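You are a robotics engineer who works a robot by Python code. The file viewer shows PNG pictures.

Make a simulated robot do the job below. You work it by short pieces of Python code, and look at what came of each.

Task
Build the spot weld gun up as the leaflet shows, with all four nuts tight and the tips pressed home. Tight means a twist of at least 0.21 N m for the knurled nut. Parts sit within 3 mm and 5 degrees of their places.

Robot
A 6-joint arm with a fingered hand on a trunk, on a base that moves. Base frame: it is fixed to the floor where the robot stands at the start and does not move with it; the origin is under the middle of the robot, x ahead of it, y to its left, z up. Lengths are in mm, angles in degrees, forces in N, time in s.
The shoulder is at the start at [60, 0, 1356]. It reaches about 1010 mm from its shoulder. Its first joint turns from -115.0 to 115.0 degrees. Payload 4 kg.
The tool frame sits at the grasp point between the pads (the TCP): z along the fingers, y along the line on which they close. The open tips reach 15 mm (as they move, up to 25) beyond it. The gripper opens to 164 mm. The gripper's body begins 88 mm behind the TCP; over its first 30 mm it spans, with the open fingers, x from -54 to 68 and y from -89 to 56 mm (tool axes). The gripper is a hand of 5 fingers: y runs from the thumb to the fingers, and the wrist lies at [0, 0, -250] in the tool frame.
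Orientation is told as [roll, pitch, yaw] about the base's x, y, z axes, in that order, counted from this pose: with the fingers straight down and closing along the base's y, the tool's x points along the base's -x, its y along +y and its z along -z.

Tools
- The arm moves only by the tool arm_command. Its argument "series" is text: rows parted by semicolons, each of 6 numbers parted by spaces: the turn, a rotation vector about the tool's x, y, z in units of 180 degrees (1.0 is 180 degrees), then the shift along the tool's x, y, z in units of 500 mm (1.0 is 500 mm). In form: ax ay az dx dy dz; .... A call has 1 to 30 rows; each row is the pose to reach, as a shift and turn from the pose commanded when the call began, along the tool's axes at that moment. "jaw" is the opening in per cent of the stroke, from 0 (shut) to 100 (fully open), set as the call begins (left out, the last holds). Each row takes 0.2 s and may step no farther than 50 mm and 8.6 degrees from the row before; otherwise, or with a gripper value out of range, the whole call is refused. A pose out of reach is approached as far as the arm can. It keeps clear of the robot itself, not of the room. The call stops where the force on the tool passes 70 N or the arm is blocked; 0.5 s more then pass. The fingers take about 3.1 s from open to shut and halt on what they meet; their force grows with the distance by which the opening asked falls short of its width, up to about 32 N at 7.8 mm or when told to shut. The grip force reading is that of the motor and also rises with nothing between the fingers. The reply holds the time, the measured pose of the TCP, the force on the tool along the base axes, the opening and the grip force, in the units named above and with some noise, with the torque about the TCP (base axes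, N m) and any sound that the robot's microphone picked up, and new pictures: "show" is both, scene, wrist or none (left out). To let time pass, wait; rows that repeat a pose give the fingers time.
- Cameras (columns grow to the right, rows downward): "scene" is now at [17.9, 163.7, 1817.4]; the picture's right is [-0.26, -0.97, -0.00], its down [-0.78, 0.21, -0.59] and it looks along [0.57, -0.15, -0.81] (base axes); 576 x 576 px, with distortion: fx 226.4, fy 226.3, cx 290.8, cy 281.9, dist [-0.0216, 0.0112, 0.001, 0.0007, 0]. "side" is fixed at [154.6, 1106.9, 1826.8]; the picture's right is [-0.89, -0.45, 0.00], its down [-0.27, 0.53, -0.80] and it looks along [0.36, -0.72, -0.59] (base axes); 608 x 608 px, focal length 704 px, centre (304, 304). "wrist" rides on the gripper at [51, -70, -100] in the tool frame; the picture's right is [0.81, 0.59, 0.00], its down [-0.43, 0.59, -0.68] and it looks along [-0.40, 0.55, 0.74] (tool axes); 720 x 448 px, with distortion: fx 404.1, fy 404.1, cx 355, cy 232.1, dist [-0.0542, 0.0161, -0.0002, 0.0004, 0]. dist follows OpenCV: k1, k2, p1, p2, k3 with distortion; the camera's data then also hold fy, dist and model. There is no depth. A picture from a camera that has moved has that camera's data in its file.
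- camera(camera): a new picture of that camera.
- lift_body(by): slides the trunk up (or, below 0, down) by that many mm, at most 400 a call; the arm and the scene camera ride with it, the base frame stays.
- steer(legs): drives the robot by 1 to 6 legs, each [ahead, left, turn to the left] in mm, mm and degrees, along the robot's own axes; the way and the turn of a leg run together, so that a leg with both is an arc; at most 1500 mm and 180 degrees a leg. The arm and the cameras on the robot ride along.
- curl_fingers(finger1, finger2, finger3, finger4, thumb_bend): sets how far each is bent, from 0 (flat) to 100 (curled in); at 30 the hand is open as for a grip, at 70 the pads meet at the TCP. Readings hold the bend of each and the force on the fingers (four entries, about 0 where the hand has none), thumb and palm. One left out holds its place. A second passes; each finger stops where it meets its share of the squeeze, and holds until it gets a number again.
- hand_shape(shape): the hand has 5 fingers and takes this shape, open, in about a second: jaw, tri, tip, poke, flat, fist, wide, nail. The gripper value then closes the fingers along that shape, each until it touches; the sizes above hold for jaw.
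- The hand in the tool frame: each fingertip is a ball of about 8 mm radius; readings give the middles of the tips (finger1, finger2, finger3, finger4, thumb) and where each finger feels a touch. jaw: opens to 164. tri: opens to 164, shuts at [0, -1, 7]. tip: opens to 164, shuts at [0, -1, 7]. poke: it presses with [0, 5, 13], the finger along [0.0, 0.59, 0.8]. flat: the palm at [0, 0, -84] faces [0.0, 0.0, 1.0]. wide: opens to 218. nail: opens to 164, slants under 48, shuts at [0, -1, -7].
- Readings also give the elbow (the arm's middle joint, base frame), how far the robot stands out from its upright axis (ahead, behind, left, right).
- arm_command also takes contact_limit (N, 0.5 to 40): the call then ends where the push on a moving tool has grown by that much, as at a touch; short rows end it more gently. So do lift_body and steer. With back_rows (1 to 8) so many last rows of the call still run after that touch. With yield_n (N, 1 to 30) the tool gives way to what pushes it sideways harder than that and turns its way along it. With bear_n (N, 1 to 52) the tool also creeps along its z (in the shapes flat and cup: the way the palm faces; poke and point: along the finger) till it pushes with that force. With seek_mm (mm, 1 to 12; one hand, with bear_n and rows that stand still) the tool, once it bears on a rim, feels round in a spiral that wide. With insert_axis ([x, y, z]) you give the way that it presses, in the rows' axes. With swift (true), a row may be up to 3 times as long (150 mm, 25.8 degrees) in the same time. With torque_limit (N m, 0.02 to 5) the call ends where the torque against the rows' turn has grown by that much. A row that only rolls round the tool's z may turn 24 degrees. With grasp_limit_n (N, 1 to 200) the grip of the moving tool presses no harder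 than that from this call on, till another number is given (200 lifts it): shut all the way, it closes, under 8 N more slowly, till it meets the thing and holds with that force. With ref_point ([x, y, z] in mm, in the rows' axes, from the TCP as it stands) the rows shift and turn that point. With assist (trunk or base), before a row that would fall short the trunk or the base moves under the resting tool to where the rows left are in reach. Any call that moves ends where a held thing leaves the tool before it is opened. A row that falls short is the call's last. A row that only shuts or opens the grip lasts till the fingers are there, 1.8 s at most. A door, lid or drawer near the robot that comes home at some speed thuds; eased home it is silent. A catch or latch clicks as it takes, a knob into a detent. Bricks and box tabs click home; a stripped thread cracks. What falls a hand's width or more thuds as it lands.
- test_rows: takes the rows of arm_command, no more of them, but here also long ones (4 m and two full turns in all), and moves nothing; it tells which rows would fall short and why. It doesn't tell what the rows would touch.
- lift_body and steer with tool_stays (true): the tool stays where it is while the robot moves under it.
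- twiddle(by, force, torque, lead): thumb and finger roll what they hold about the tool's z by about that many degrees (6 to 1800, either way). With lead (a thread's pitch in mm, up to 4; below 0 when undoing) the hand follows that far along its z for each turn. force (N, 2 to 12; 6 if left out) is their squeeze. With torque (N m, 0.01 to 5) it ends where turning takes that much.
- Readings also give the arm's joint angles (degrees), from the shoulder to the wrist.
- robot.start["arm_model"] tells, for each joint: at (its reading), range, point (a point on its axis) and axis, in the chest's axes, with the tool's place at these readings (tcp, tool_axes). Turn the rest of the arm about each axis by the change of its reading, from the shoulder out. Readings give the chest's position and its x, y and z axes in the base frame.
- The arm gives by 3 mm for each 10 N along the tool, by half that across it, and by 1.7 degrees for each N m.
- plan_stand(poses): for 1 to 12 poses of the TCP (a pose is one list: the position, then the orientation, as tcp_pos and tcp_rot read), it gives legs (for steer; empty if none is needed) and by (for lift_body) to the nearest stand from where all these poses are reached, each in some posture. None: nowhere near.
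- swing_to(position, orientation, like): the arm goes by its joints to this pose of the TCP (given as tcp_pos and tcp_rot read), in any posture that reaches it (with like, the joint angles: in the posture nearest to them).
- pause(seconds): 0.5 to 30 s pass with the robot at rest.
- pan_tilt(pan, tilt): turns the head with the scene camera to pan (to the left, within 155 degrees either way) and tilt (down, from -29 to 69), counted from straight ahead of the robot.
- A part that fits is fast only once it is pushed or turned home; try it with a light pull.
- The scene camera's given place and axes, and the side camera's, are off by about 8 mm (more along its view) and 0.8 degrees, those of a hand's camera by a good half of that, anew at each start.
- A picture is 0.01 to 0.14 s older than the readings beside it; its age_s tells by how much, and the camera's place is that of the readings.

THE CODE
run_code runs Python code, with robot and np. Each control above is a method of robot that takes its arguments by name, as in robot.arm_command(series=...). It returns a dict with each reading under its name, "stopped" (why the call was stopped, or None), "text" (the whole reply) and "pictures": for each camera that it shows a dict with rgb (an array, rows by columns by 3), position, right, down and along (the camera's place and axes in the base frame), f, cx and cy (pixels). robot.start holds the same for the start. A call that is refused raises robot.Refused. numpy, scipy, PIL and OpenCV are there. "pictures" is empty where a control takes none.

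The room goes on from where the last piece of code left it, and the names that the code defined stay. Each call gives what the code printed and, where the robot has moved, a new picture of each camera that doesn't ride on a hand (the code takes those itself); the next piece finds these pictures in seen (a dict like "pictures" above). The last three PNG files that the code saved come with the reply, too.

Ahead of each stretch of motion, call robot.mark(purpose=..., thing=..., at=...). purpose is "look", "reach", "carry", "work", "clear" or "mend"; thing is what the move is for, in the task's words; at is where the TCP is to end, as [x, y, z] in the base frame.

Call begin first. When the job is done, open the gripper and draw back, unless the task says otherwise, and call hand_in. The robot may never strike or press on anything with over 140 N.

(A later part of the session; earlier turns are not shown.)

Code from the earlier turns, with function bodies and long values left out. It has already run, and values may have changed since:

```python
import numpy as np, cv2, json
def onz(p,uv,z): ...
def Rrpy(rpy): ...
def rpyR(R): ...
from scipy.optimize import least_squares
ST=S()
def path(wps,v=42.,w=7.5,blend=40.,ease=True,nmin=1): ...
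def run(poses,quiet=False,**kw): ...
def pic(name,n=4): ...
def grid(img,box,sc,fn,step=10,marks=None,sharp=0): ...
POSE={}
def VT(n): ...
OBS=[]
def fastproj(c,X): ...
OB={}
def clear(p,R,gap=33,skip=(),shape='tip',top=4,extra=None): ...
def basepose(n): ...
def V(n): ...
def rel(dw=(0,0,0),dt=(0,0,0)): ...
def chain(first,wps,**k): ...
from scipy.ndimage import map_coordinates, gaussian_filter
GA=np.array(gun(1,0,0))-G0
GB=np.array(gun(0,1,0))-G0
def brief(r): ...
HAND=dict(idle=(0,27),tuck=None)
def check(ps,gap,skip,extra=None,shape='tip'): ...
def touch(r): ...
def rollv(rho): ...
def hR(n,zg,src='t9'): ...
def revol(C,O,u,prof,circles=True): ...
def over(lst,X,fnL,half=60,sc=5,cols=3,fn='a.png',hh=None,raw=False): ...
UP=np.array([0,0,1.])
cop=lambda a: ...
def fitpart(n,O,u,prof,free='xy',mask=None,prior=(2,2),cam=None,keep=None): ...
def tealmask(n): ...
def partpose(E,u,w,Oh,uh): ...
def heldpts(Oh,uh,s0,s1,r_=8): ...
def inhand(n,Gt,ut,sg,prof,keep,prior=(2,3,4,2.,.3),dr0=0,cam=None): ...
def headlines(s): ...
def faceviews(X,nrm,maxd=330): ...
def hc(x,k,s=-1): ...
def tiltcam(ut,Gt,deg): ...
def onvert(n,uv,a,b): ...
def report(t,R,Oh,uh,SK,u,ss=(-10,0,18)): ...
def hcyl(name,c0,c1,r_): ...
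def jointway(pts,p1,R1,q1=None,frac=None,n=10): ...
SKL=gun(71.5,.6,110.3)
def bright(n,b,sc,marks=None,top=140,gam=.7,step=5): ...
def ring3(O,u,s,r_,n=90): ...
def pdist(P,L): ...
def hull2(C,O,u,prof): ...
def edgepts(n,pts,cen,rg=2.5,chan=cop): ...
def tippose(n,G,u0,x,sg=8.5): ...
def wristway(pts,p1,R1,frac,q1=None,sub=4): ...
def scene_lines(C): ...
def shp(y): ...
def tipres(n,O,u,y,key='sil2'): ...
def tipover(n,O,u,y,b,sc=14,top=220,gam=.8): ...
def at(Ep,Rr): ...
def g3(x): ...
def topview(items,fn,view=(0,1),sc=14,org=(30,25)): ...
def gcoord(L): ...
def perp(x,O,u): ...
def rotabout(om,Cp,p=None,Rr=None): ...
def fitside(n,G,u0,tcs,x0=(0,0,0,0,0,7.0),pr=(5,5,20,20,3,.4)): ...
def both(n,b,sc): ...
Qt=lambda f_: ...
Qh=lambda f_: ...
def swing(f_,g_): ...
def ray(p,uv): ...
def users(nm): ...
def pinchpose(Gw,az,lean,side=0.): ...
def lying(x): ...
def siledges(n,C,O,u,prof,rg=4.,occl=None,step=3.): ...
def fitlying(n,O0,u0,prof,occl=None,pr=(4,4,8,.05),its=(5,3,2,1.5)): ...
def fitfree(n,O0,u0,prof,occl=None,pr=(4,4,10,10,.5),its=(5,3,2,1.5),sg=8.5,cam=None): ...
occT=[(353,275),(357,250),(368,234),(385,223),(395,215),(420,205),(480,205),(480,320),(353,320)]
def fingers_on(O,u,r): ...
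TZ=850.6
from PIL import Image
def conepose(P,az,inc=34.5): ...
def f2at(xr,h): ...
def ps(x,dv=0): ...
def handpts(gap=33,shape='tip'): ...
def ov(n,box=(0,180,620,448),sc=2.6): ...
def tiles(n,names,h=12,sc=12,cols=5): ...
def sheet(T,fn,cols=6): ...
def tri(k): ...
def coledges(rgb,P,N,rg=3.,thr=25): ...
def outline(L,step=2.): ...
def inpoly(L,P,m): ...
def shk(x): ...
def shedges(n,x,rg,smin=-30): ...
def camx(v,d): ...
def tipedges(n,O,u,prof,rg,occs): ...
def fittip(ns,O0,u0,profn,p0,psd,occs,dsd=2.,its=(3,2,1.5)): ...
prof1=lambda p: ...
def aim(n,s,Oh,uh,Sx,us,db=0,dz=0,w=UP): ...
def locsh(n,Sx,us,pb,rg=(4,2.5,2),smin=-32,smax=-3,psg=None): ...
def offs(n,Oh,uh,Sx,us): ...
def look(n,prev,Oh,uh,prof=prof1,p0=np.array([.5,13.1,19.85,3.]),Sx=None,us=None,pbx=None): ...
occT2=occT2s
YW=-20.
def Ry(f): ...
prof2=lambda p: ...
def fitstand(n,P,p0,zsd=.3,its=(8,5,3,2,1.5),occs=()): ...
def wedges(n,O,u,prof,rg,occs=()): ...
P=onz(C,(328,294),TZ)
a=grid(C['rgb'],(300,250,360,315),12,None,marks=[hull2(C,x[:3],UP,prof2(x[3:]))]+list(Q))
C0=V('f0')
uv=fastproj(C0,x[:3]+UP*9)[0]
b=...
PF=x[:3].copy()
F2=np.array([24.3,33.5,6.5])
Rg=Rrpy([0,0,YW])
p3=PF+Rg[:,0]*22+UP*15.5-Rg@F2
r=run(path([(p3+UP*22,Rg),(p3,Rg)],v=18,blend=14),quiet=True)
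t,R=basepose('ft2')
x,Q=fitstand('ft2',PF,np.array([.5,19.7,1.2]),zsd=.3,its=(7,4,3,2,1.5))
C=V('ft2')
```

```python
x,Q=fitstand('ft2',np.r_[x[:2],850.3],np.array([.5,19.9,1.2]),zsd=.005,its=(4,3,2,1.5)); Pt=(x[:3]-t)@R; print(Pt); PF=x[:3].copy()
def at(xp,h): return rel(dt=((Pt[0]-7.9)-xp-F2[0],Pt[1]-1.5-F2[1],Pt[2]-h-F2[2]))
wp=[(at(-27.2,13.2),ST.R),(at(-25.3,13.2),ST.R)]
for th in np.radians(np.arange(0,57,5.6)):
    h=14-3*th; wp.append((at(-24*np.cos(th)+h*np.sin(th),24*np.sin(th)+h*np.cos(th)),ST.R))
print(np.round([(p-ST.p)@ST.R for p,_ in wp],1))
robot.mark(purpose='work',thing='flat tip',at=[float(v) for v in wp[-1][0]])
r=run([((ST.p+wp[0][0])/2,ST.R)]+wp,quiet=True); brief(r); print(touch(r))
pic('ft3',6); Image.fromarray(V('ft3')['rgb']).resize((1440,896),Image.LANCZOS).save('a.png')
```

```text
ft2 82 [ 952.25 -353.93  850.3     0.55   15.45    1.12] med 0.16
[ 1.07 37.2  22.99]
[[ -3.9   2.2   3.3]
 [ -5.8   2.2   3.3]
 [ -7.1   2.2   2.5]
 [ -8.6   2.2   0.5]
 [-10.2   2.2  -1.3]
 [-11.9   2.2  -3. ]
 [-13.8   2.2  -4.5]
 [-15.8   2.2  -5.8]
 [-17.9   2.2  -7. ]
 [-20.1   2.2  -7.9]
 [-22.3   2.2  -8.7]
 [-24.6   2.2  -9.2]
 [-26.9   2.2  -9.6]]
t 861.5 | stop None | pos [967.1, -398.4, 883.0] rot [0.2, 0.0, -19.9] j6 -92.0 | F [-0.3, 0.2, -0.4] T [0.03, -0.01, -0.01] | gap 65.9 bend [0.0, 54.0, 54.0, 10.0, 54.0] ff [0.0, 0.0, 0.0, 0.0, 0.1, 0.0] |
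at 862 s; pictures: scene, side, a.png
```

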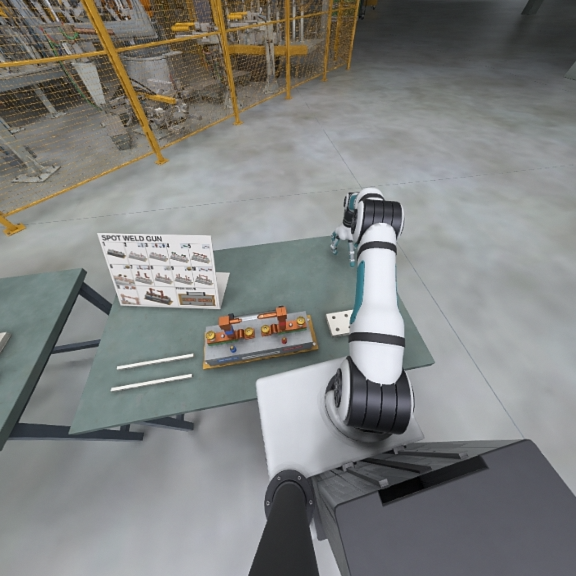

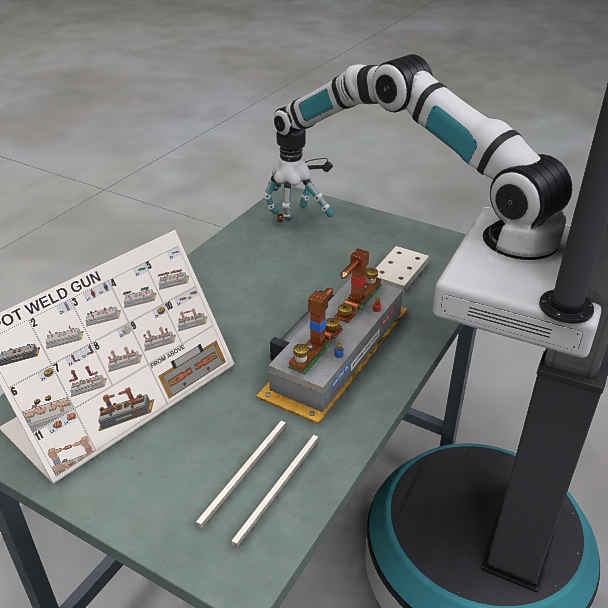

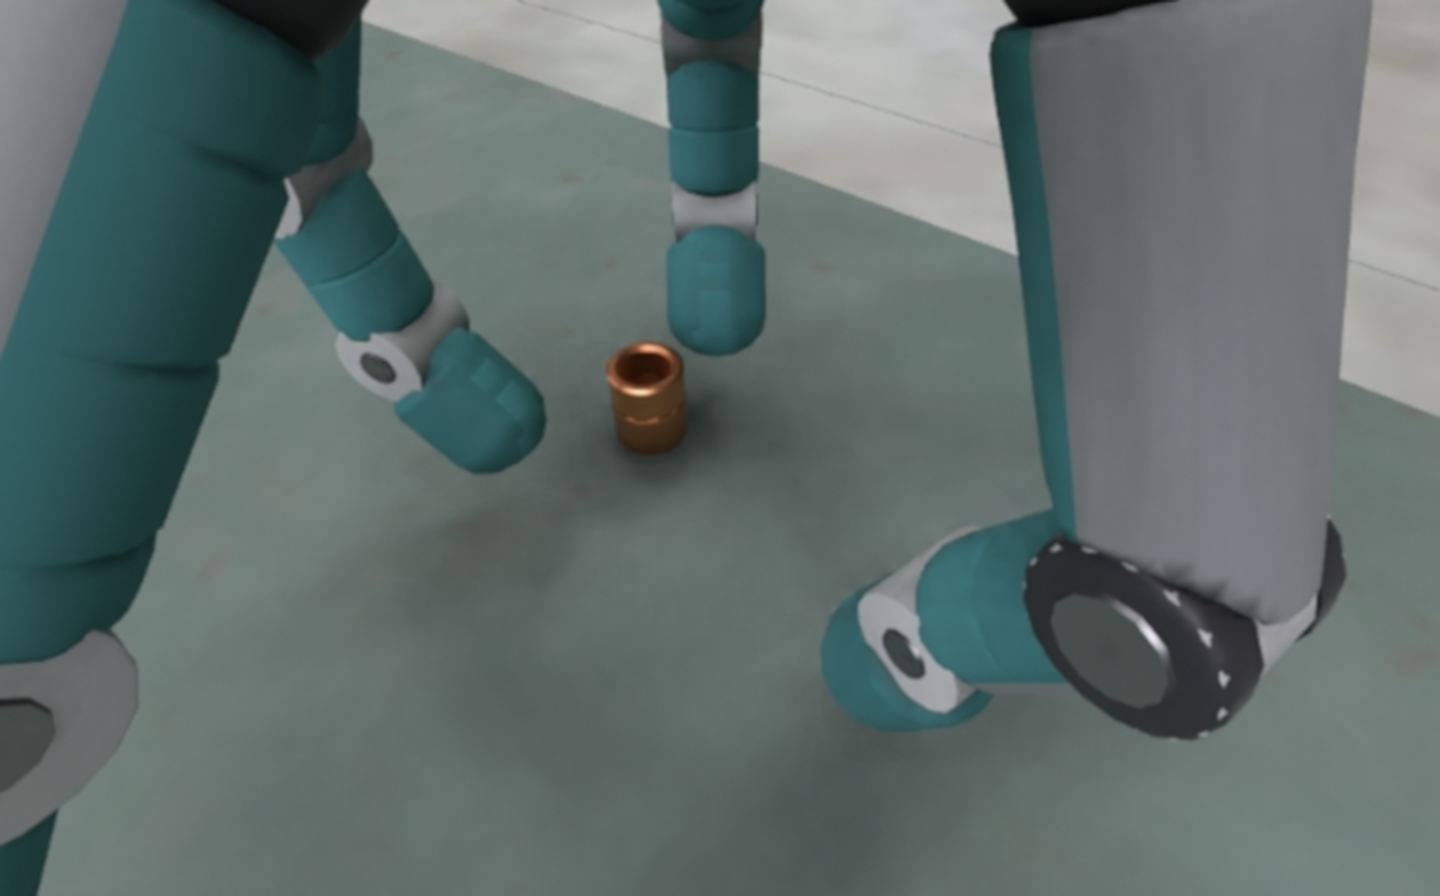

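```python
C=V('ft3'); t3,R3=basepose('ft3')
prof2u=lambda p:[(0,7.62-p[2]),(p[2],7.62),(p[1]-p[0],7.62),(p[1],7.62-p[0])]
def fitstand(n,P,p0,prof,zsd=.3,its=(5,3,2,1.5),occs=()):
    x=np.r_[P,p0]; C=V(n)
    for rg in its:
        Q=wedges(n,x[:3],UP,prof(x[3:]),rg,occs)
        s_=least_squares(lambda x:np.r_[pdist(Q,hull2(C,x[:3],UP,prof(x[3:])))/.4,(x[2]-P[2])/zsd,(x[3:]-p0)/np.array([.1,.2,.2])],x,loss='soft_l1'); x=s_.x
    print(n,len(Q),x.round(2),'med',np.median(np.abs(s_.fun[:-4])*.4).round(2)); return x,Q
P=onz(C,(325.5,214),850.3)
x,Q=fitstand('ft3',P,np.array([.5,19.9,1.2]),prof2u,zsd=.1); Pt=(x[:3]-t3)@R3; print(Pt); PF=x[:3].copy()
old=np.array([3.2,32.6,23.])@R.T+t; print('moved',(PF-old)@R3)
grid(C['rgb'],(270,140,400,250),8,'a.png',marks=[hull2(C,x[:3],UP,prof2u(x[3:]))])
```

```text
ft3 107 [ 985.88 -367.67  850.36    0.47   20.49    1.22] med 0.2
[-7.6  34.7  33.28]
moved [-38.43   3.09  -0.1 ]
at 862 s; pictures: a.png
```

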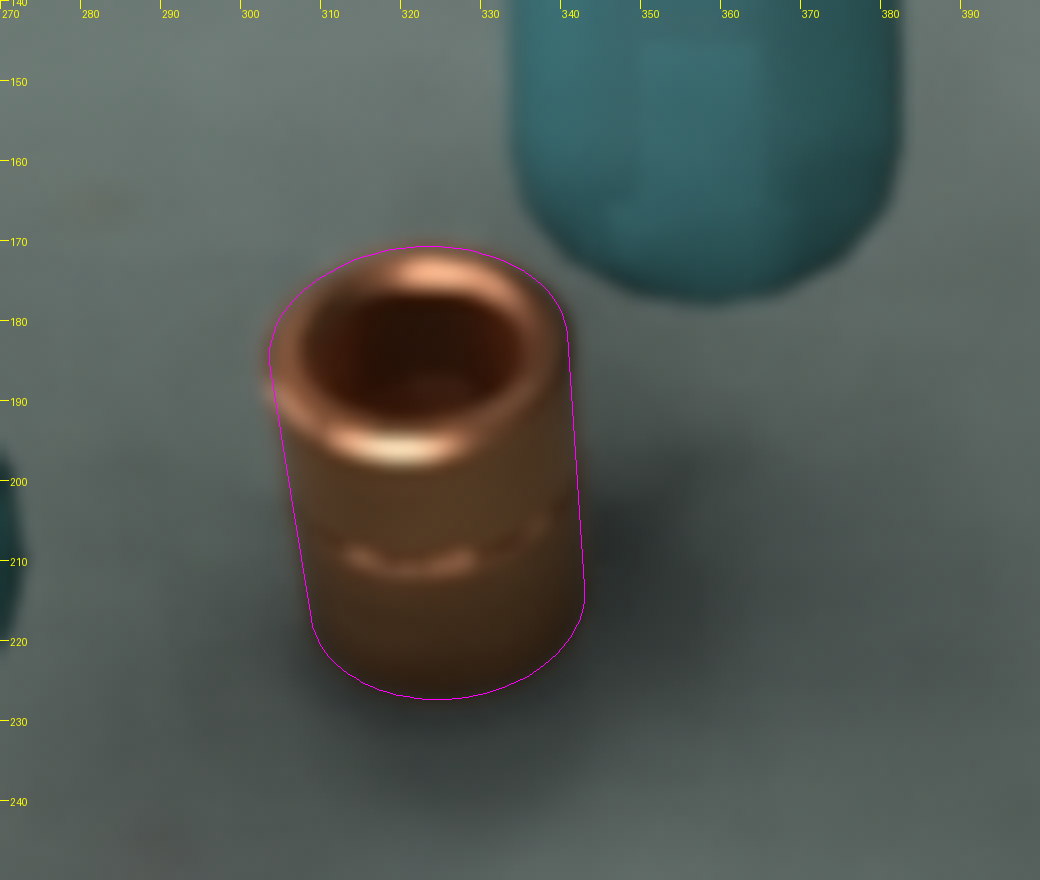

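```python
F3=np.array([-23.6,34.3,7.3])
def at(xp,h): return rel(dt=((Pt[0]+6.7)+xp-F3[0],Pt[1]+1.2-F3[1],Pt[2]-h-F3[2]))
wp=[(at(-26.5,24),ST.R),(at(-28,19),ST.R),(at(-27.5,14.5),ST.R),(at(-25.8,13.0),ST.R),(at(-24,13.2),ST.R)]
for th in np.radians(np.arange(0,63,5.6)):
    h=14-2.2*th; wp.append((at(-22.6*np.cos(th)+h*np.sin(th),22.6*np.sin(th)+h*np.cos(th)),ST.R))
wp.append((at(1.5,27.5),ST.R))
print(np.round([(p-ST.p)@ST.R for p,_ in wp],1))
robot.mark(purpose='mend',thing='flat tip',at=[float(v) for v in wp[-1][0]])
r=run(wp,quiet=True); brief(r); print(touch(r))
pic('ft4',6); Image.fromarray(V('ft4')['rgb']).resize((1440,896),Image.LANCZOS).save('a.png')
```

```text
[[-3.8  1.6  2. ]
 [-5.3  1.6  7. ]
 [-4.8  1.6 11.5]
 [-3.1  1.6 13. ]
 [-1.3  1.6 12.8]
 [ 0.1  1.6 12. ]
 [ 1.6  1.6 10.1]
 [ 3.2  1.6  8.3]
 [ 4.9  1.6  6.7]
 [ 6.8  1.6  5.2]
 [ 8.8  1.6  4. ]
 [10.9  1.6  2.9]
 [13.1  1.6  2. ]
 [15.3  1.6  1.3]
 [17.6  1.6  0.9]
 [19.9  1.6  0.6]
 [22.2  1.6  0.6]
 [24.2  1.6 -1.5]]
t 865.5 | stop None | pos [944.9, -387.2, 884.6] rot [0.2, -0.1, -19.9] j6 -91.9 | F [1.0, -0.8, -0.5] T [0.01, -0.02, -0.02] | gap 65.8 bend [0.0, 54.0, 54.0, 10.0, 54.0] ff [0.1, 0.0, 0.0, 0.1, 0.0, 0.0] |
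at 866 s; pictures: scene, side, a.png
```

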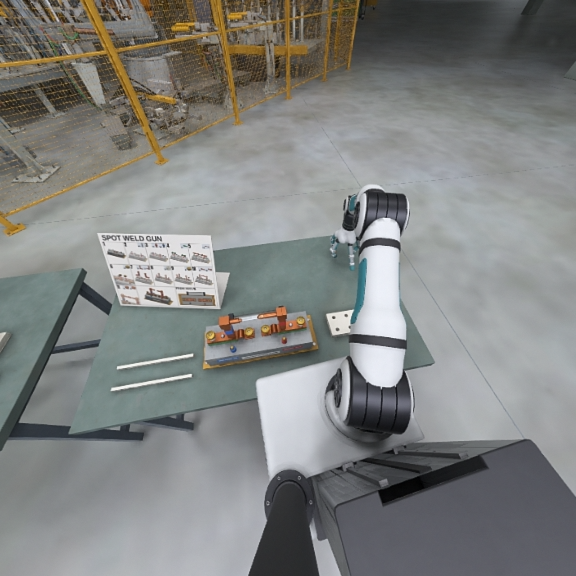

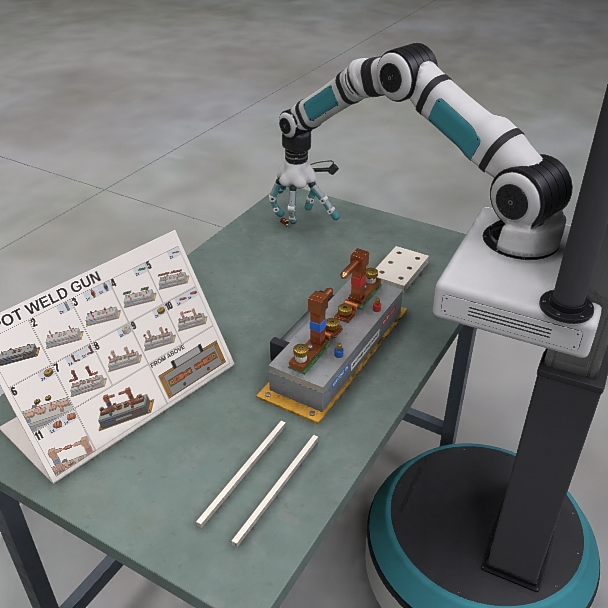

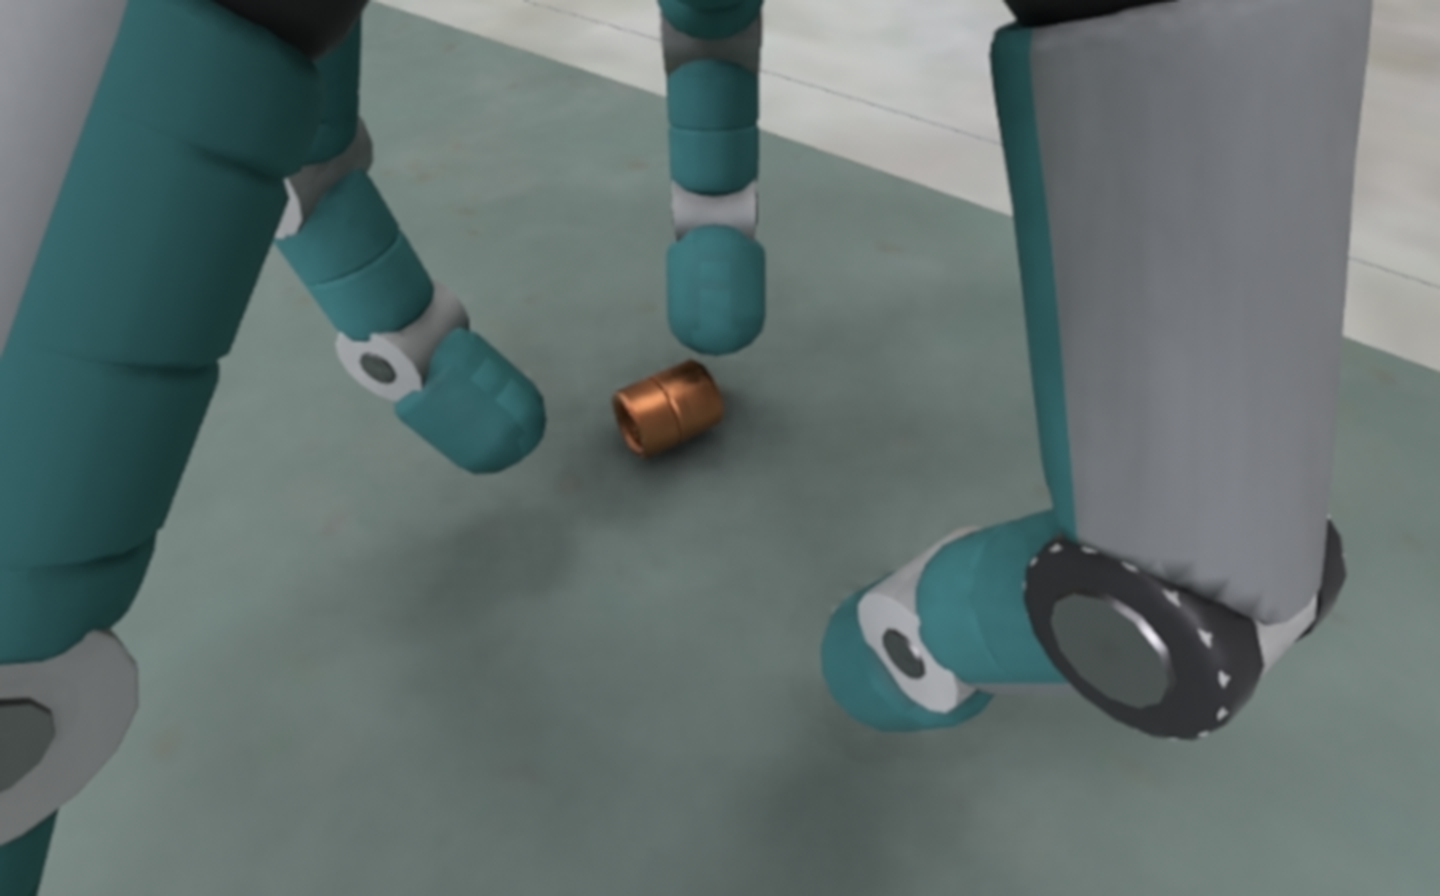

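```python
PR2=[(0,7.3),(.5,7.8),(18.9,7.8),(20.1,6.6)]
C=V('ft4'); t,R=basepose('ft4'); mid=onz(C,(334,205),858.1); u0=-R[:,0]; u0[2]=0; u0/=np.linalg.norm(u0)
O,u=fitlying('ft4',mid-u0*10,u0,PR2,None,pr=(4,4,20,.05),its=(6,4,3,2,1.5)); print(O,u,'tool',(O-t)@R,u@R)
grid(C['rgb'],(290,160,380,250),10,'a.png',marks=[hull2(C,O,u,PR2)])
OL_,uL_=O.copy(),u.copy(); azl=np.degrees(np.arctan2(u[1],u[0])); Rg=Rrpy([-.2,0.,azl]); print(azl,ST.p-t)
pg=OL_+uL_*10.6+Rg[:,1]*3.0; pg[2]=866.3
ps_=path([(ST.p+UP*2.5+(pg-ST.p)*np.array([.4,.4,0]),Rg),(pg+UP*19,Rg),(pg+UP*7,Rg)],v=9,blend=8)
robot.mark(purpose='reach',thing='flat tip',at=[float(v) for v in pg])
r=run(ps_,quiet=True,jaw=21); brief(r); print(r['fingertips'])
pic('ft5',6); t,R=basepose('ft5')
O,u=fitlying('ft5',OL_,uL_,PR2,occT,pr=(4,4,20,.05),its=(7,5,3,2,1.5)); print('tool',(O-t)@R,u@R)
bright('ft5',(270,170,420,300),7,marks=[hull2(V('ft5'),O,u,PR2)],top=220,step=10).save('b.png')
```

```text
ft4 54 x [ 0.44  0.53 -3.58 -0.01] sd [0.07 0.07 0.63 0.05] med 0.2
[ 958.68 -355.48  858.09] [ 0.92 -0.4   0.  ] tool [-1.62 34.19 26.84] [-1.   -0.06  0.  ]
-23.461588844564133 [ 0.2  -0.59 -1.36]
t 867.4 | stop None | pos [969.1, -356.0, 874.3] rot [-0.3, 0.1, -23.5] j6 -84.6 | F [0.4, 0.1, -0.5] T [0.02, 0.02, 0.01] | gap 34.4 bend [0.0, 63.0, 62.0, 0.0, 61.0] ff [0.1, 0.0, 0.0, 0.1, 0.0, 0.0] | 
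[[110.4, -35.6, -8.1], [13.9, 18.9, 5.3], [-14.1, 20.1, 6.1], [-110.3, -36.5, -8.7], [-0.1, -23.7, 6.1]]
ft5 34 x [-0.44 -0.73  0.62 -0.  ] sd [0.05 0.06 0.47 0.05] med 0.1
tool [10.44 -4.07 16.48] [-1.    0.01 -0.  ]
at 867 s; pictures: scene, side, a.png, b.png
```

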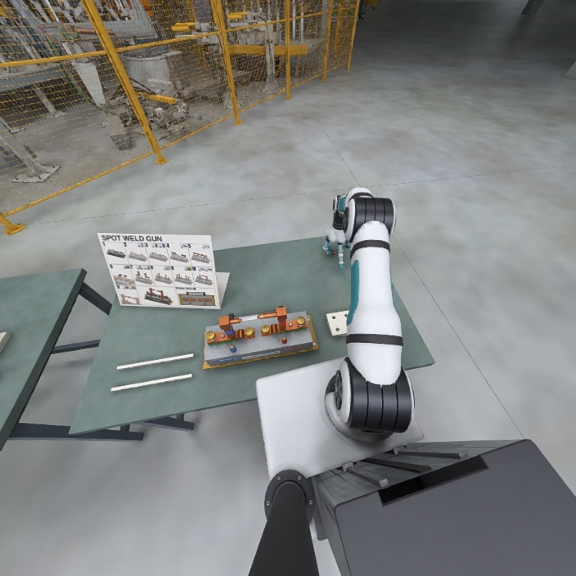

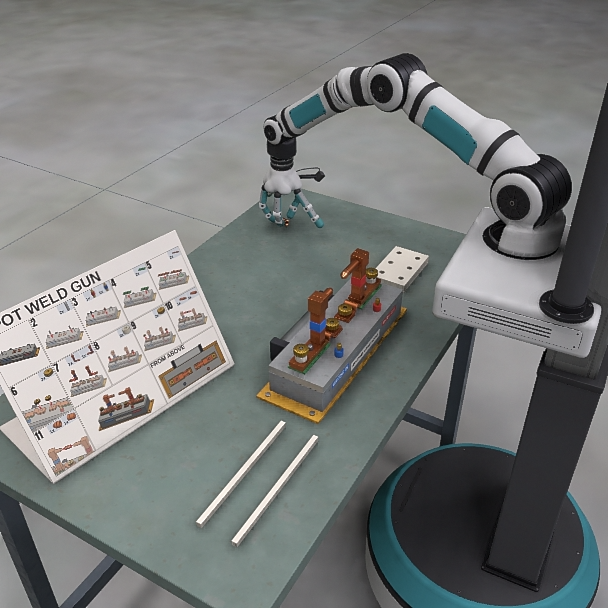

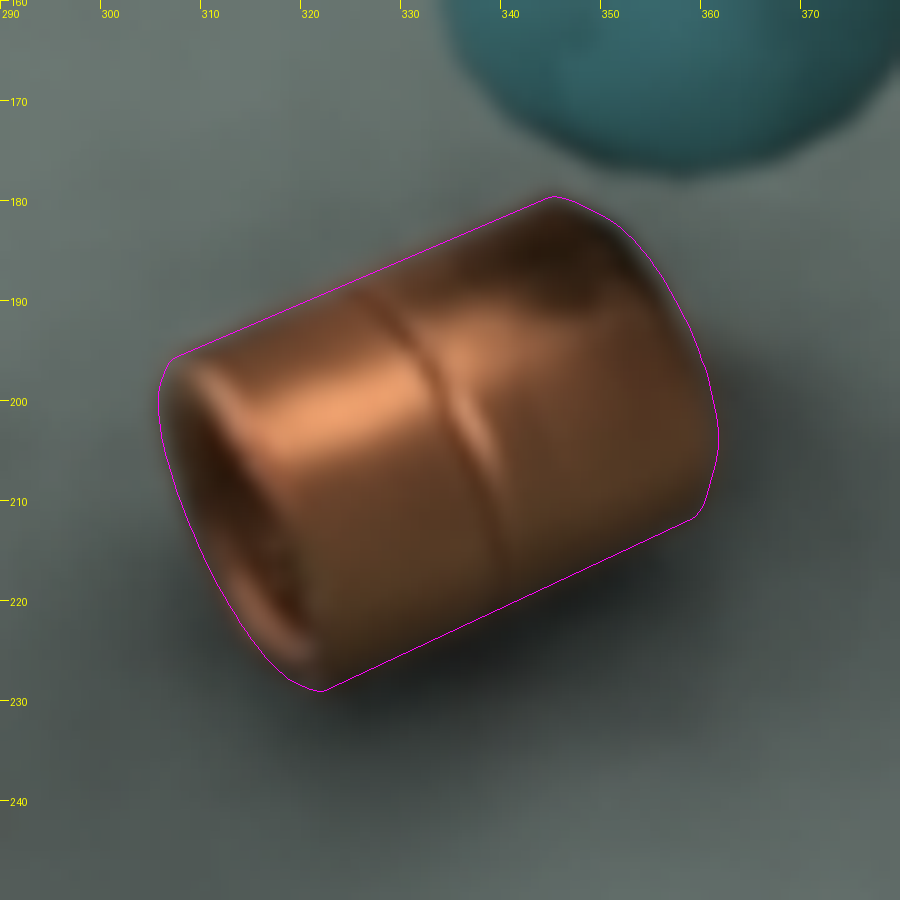

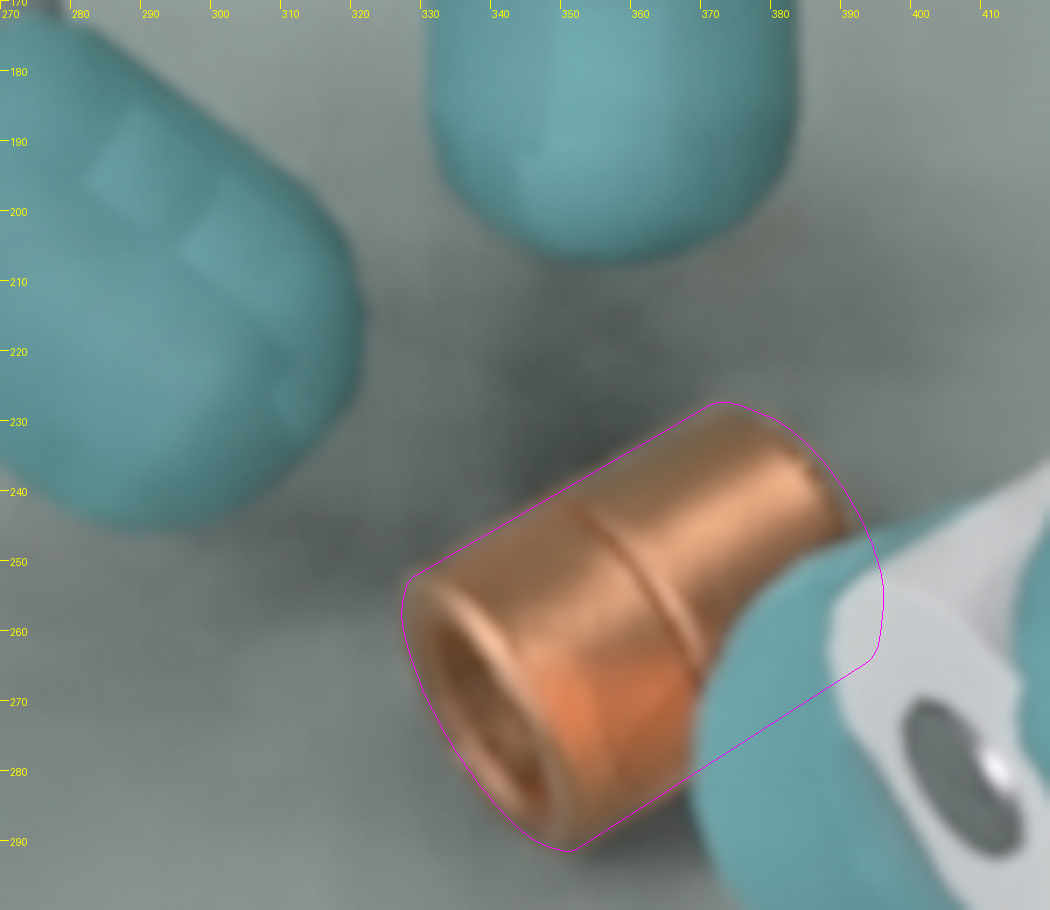

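```python
pg=rel(dt=(-.4,-1.2,8.7))
robot.mark(purpose='reach',thing='flat tip',at=[float(v) for v in pg])
r=run(path([(pg,ST.R)],v=3),quiet=True,contact_limit=2.5); brief(r); print(touch(r),r['fingertips'])
pic('ft6',4); t,R=basepose('ft6')
O,u=fitlying('ft6',O,u,PR2,occT,pr=(4,4,20,.05),its=(4,3,2,1.5)); Ot=(O-t)@R; print('tool',Ot,u@R)
if abs(Ot[0]-10.7)<1.2 and abs(Ot[1]+3)<1.3 and Ot[2]<8.6:
    r=run([(ST.p,ST.R)]*9,quiet=True,jaw=0,grasp_limit_n=20); brief(r); print(touch(r),r['fingertips'],r['gripper_force'])
    pic('ft7',6)
    Oh,uh=fitfree('ft7',Ot,np.array([-1.,0,0]),PR2,occT2); fingers_on(Oh,uh,r)
    bright('ft7',(270,170,420,300),7,marks=[hull2(VT('ft7'),Oh,uh,PR2)],top=220,step=10).save('b.png')
```

```text
t 868.7 | stop None | pos [967.7, -358.8, 864.5] rot [-0.2, 0.0, -23.5] j6 -84.9 | F [0.2, 0.5, 0.6] T [0.0, -0.01, -0.01] | gap 34.6 bend [0.0, 62.0, 62.0, 0.0, 61.0] ff [0.0, 0.4, 0.1, 0.0, 0.1, 0.0] | 
[-, [12.0, 18.8, 16.0], -, -, -] [[110.4, -35.6, -8.1], [13.8, 20.5, 6.6], [-15.3, 20.2, 5.8], [-112.1, -35.9, -10.4], [0.2, -24.9, 5.4]]
ft6 39 x [-0.45 -0.17 -0.95 -0.01] sd [0.06 0.07 0.62 0.05] med 0.1
tool [10.61 -2.06  7.01] [-1.   -0.01 -0.  ]
t 871.7 | stop None | pos [967.9, -358.5, 864.2] rot [-0.3, 0.1, -23.5] j6 -84.8 | F [0.12, 0.19, 0.54] T [-0.01, 0.03, -0.01] | gap 14.9 bend [24.0, 69.0, 68.0, 20.0, 66.0] ff [0.0, 11.0, 10.5, 0.0, 18.5, 0.0] | 
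[-, [4.7, 6.1, 5.3], [-5.7, 6.0, 6.6], -, [-0.4, -10.2, 7.8]] [[92.6, -30.6, 3.4], [6.3, 9.2, 6.3], [-7.0, 10.6, 6.4], [-95.5, -30.8, 3.3], [-0.2, -14.7, 6.1]] 19.6
ft7 41 x [-1.    0.15  0.01 -0.25  1.19] sd [0.05 0.07 0.48 1.55 0.68] med 0.17 O [10.05 -2.26  8.48] u [-1. -0. -0.]
  finger 1 s 3.7 off [-0.  11.5 -2.2] 11.7
  finger 2 s 17.0 off [-0.  12.9 -2. ] 13.1
  finger 4 s 10.3 off [  0.  -12.4  -2.3] 12.6
at 872 s; pictures: scene, side, b.png
```

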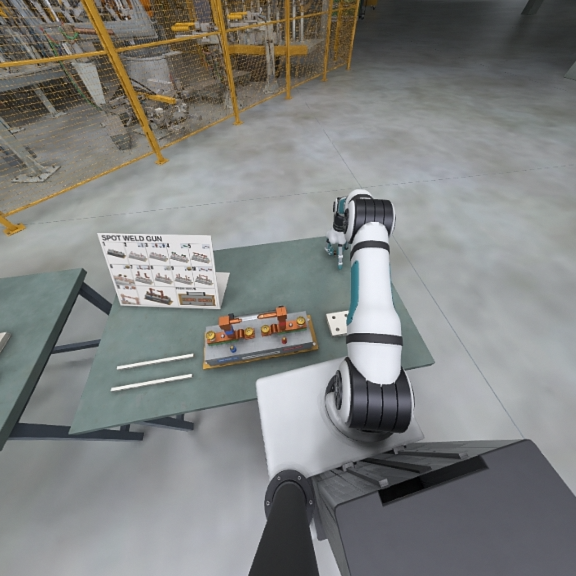

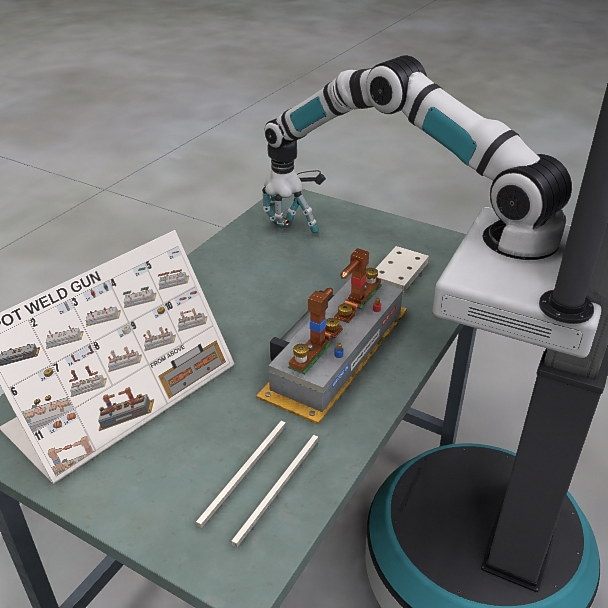

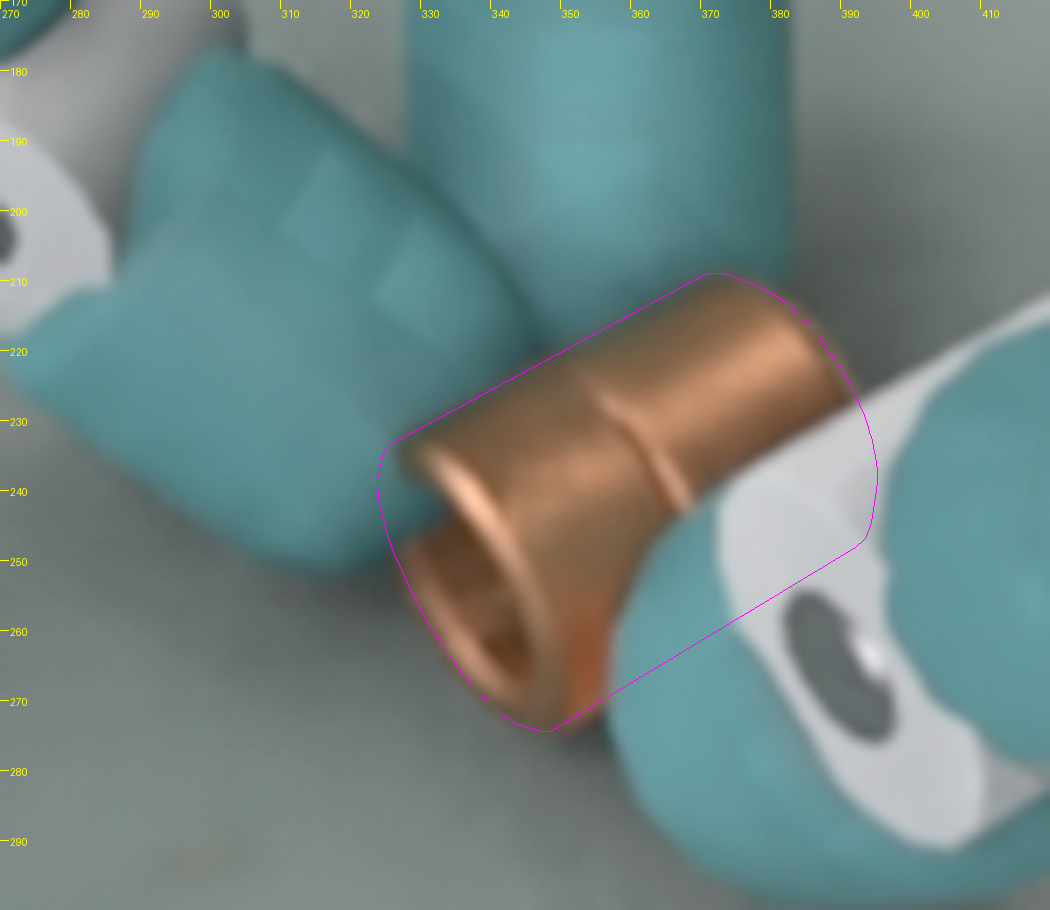

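```python
Oh2=np.array([10.2,-2.5,7.8]); uh2=np.array([-1.,0,0])
for b1,b4 in((27,27),(8,8)):
    HAND['b1']=b1; HAND['b4']=b4
    for rho in(-15,0,15):
        out=[]
        for s in(44,36,27.8,24):
            p_,R_=partpose(SKL-GA*s,-GA,rollv(rho),Oh2,uh2); out.append(clear(p_,R_,14,('shankL','tip2'),'tipf',2))
        print(b1,rho,out)
```

```text
27 -15 [[(2.8, 'aRhead', 'f4'), (3.8, 'aLhead', 'f1')], [(5.2, 'aRhead', 'f4'), (7.3, 'aLhead', 'f1')], [(10.6, 'shankR', 'f4'), (10.9, 'aRhead', 'f4')], [(9.2, 'aLhead', 'f2'), (10.6, 'shankR', 'f4')]]
27 0 [[(1.5, 'aLhead', 'f1'), (2.0, 'aRhead', 'f4')], [(5.0, 'aLhead', 'f1'), (5.3, 'aRhead', 'f4')], [(10.1, 'shankR', 'f4'), (11.0, 'aRhead', 'f4')], [(10.1, 'shankR', 'f4'), (11.0, 'aLhead', 'f2')]]
27 15 [[(-0.7, 'aRhead', 'f4'), (-0.6, 'aLhead', 'f1')], [(3.5, 'aRhead', 'f4'), (4.3, 'aLhead', 'f1')], [(8.7, 'shankR', 'f4'), (10.1, 'aRhead', 'f4')], [(8.7, 'shankR', 'f4'), (11.9, 'aLhead', 'f2')]]
8 -15 [[(9.6, 'tipR', 'f3'), (11.8, 'aRhead', 'f4')], [(11.8, 'aRhead', 'f4'), (16.2, 'tipR', 'f3')], [(11.8, 'aRhead', 'f4'), (12.4, 'aLhead', 'f2')], [(9.2, 'aLhead', 'f2'), (11.9, 'aRhead', 'f4')]]
8 0 [[(8.9, 'aRhead', 'f4'), (10.5, 'tipR', 'f3')], [(8.9, 'aRhead', 'f4'), (16.8, 'tipR', 'f3')], [(8.9, 'aRhead', 'f4'), (14.0, 'aLhead', 'f2')], [(9.1, 'aRhead', 'f4'), (11.0, 'aLhead', 'f2')]]
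8 15 [[(6.9, 'aRhead', 'f4'), (10.8, 'tipR', 'f3')], [(6.9, 'aRhead', 'f4'), (17.5, 'tipR', 'f3')], [(6.9, 'aRhead', 'f4'), (15.2, 'aLhead', 'f2')], [(7.0, 'aRhead', 'f4'), (11.9, 'aLhead', 'f2')]]
at 872 s; pictures: none, as the robot has not moved
```

```python
robot.mark(purpose='reach',thing='flat tip',at=[float(v) for v in ST.p])
r=run([(ST.p,ST.R)],quiet=True,grasp_limit_n=16); brief(r)
r=robot.curl_fingers(finger1=0,finger4=0); ST.r=r; brief(r); print(touch(r),r['fingertips'],r['gripper_force'])
pic('ft8',6)
Oh,uh=fitfree('ft8',Oh2,uh2,PR2,occT2); fingers_on(Oh,uh,r)
bright('ft8',(270,170,420,300),7,marks=[hull2(VT('ft8'),Oh,uh,PR2)],top=220,step=10).save('b.png')
```

```text
t 872.4 | stop None | pos [967.9, -358.5, 864.3] rot [-0.3, 0.1, -23.5] j6 -84.8 | F [0.0, 0.15, 0.12] T [0.02, 0.04, -0.02] | gap 14.6 bend [25.0, 69.0, 68.0, 20.0, 66.0] ff [0.1, 9.8, 9.4, 0.1, 17.2, 0.0] | 
t 873.3 | stop None | pos [967.9, -358.6, 864.3] rot [-0.3, 0.1, -23.5] j6 -84.8 | F [0.04, 0.18, 0.19] T [0.0, 0.02, 0.04] | gap 91.2 bend [14.0, 68.0, 68.0, 16.0, 66.0] ff [0.0, 8.8, 7.8, 0.1, 15.2, 0.0] | 
[-, [6.3, 4.9, 6.0], [-7.4, 6.3, 6.8], -, [-0.2, -10.1, 7.1]] [[103.7, -34.2, -3.8], [6.7, 10.6, 6.2], [-7.0, 10.6, 6.4], [-102.5, -32.6, -2.0], [-0.2, -14.7, 6.1]] 15.8
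ft8 40 x [-0.28  0.09  0.2   1.18  0.24] sd [0.05 0.08 0.49 1.46 0.45] med 0.18 O [10.03 -2.75  7.98] u [-1.    0.01  0.02]
  finger 1 s 3.5 off [ 0.2 13.3 -1.8] 13.4
  finger 2 s 17.2 off [ 0.2 13.1 -1.8] 13.2
  finger 4 s 10.0 off [ -0.2 -12.1  -2. ] 12.3
at 873 s; pictures: scene, side, b.png
```

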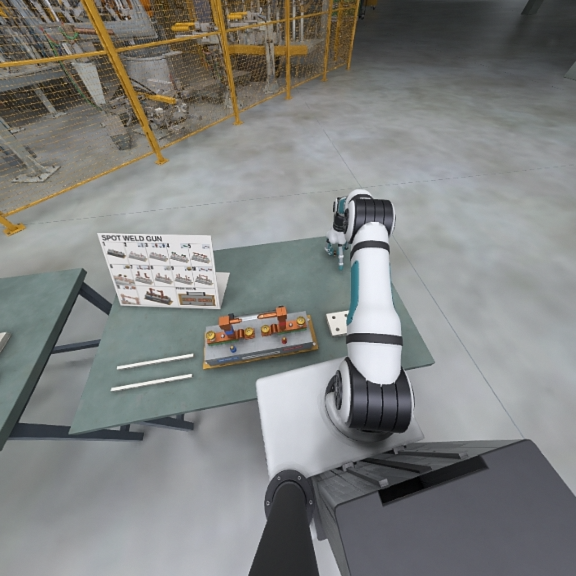

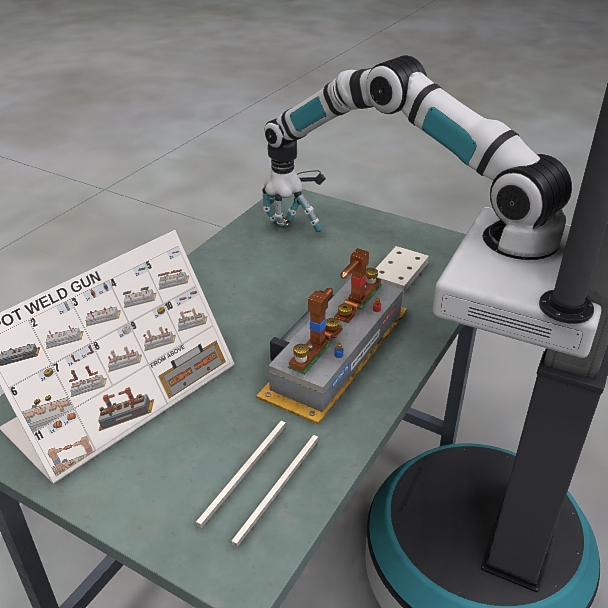

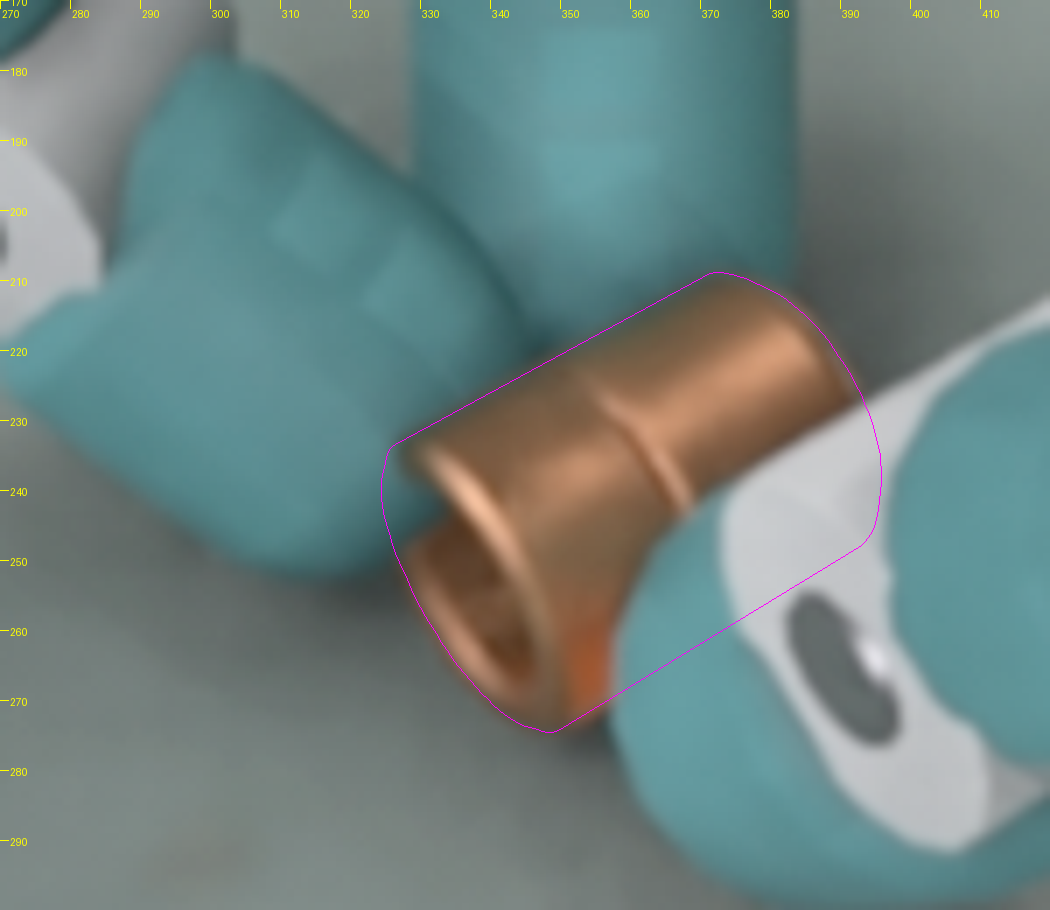

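```python
OB.pop('tip2',None); HAND['b1']=8; HAND['b4']=18
Oh2=np.array([10.1,-2.7,7.8]); uh2=np.array([-1.,.005,.01]); uh2/=np.linalg.norm(uh2)
pH,RH=partpose(SKL-GA*43,-GA,UP,Oh2,uh2); print(pH,rpyR(RH))
y0=rpyR(ST.R)[2]; y1=rpyR(RH)[2]
def Ry(f): return Rrpy([0,0,y0+(y1-y0)*f])
ps_=path([(ST.p+UP*16,ST.R)],v=8,ease=False)
pA=pH+UP*56+GB*22-GA*12
ps_=chain(ps_,[(ST.p+np.array([-18,18,60]),Ry(.06)),(np.array([780,-100,1075.]),Ry(.65)),(np.array([680,25,1105.]),Ry(.92)),(pA,RH)],blend=60)
ps2=chain(ps_,[(pH+UP*27,RH),(pH,RH)],v=20)
check(ps2,14,('table','shankL'),extra=heldpts(Oh2,uh2,0,20),shape='tipf')
robot.mark(purpose='carry',thing='flat tip',at=[float(v) for v in pH])
r=run(ps_,quiet=True); brief(r); print(r['fingertips'])
pic('l0_',8)
if r['stopped'] is None:
    r=run(path([(pH+UP*38+GB*4-GA*2,RH),(pH+UP*25,RH)],v=18,blend=14),quiet=True); brief(r); pic('l1_',8)
    Image.fromarray(V('l1_')['rgb']).resize((1440,896),Image.LANCZOS).save('b.png')
Image.fromarray(V('l0_')['rgb']).resize((1440,896),Image.LANCZOS).save('a.png')
```

```text
[ 618.65   77.43 1041.18] [  0.    -0.57 -93.59]
23 rows [(5.9, 'aRhead', 'f4', 22), (11.3, 'tipR', 'f3', 22), (16.1, 'shankR', 'f4', 22), (17.8, 'aLhead', 'f1', 22), (95.8, 'aRpost', 'f1', 12)] | ik True min [-37.  -1.   0.  62.  -1.  44. -85.] max [ 18.  64.   0. 132.   0.  55.  40.]
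t 878.1 | stop None | pos [639.6, 62.4, 1097.2] rot [-0.1, -0.4, -93.7] j6 36.4 | F [0.1, 0.0, -0.4] T [-0.01, 0.0, 0.01] | gap 94.5 bend [12.0, 68.0, 68.0, 15.0, 66.0] ff [0.1, 8.5, 7.8, 0.0, 14.8, 0.0] | 
[[106.9, -35.2, -6.8], [6.7, 10.6, 6.2], [-7.0, 10.6, 6.4], [-104.1, -32.8, -3.9], [-0.2, -14.7, 6.1]]
t 879.4 | stop None | pos [616.8, 75.5, 1067.5] rot [0.0, -0.5, -93.7] j6 40.0 | F [-0.1, -0.8, -0.5] T [-0.01, 0.04, 0.01] | gap 94.5 bend [12.0, 68.0, 68.0, 15.0, 66.0] ff [0.1, 8.5, 7.7, 0.0, 14.9, 0.0] |
at 879 s; pictures: scene, side, b.png, a.png
```

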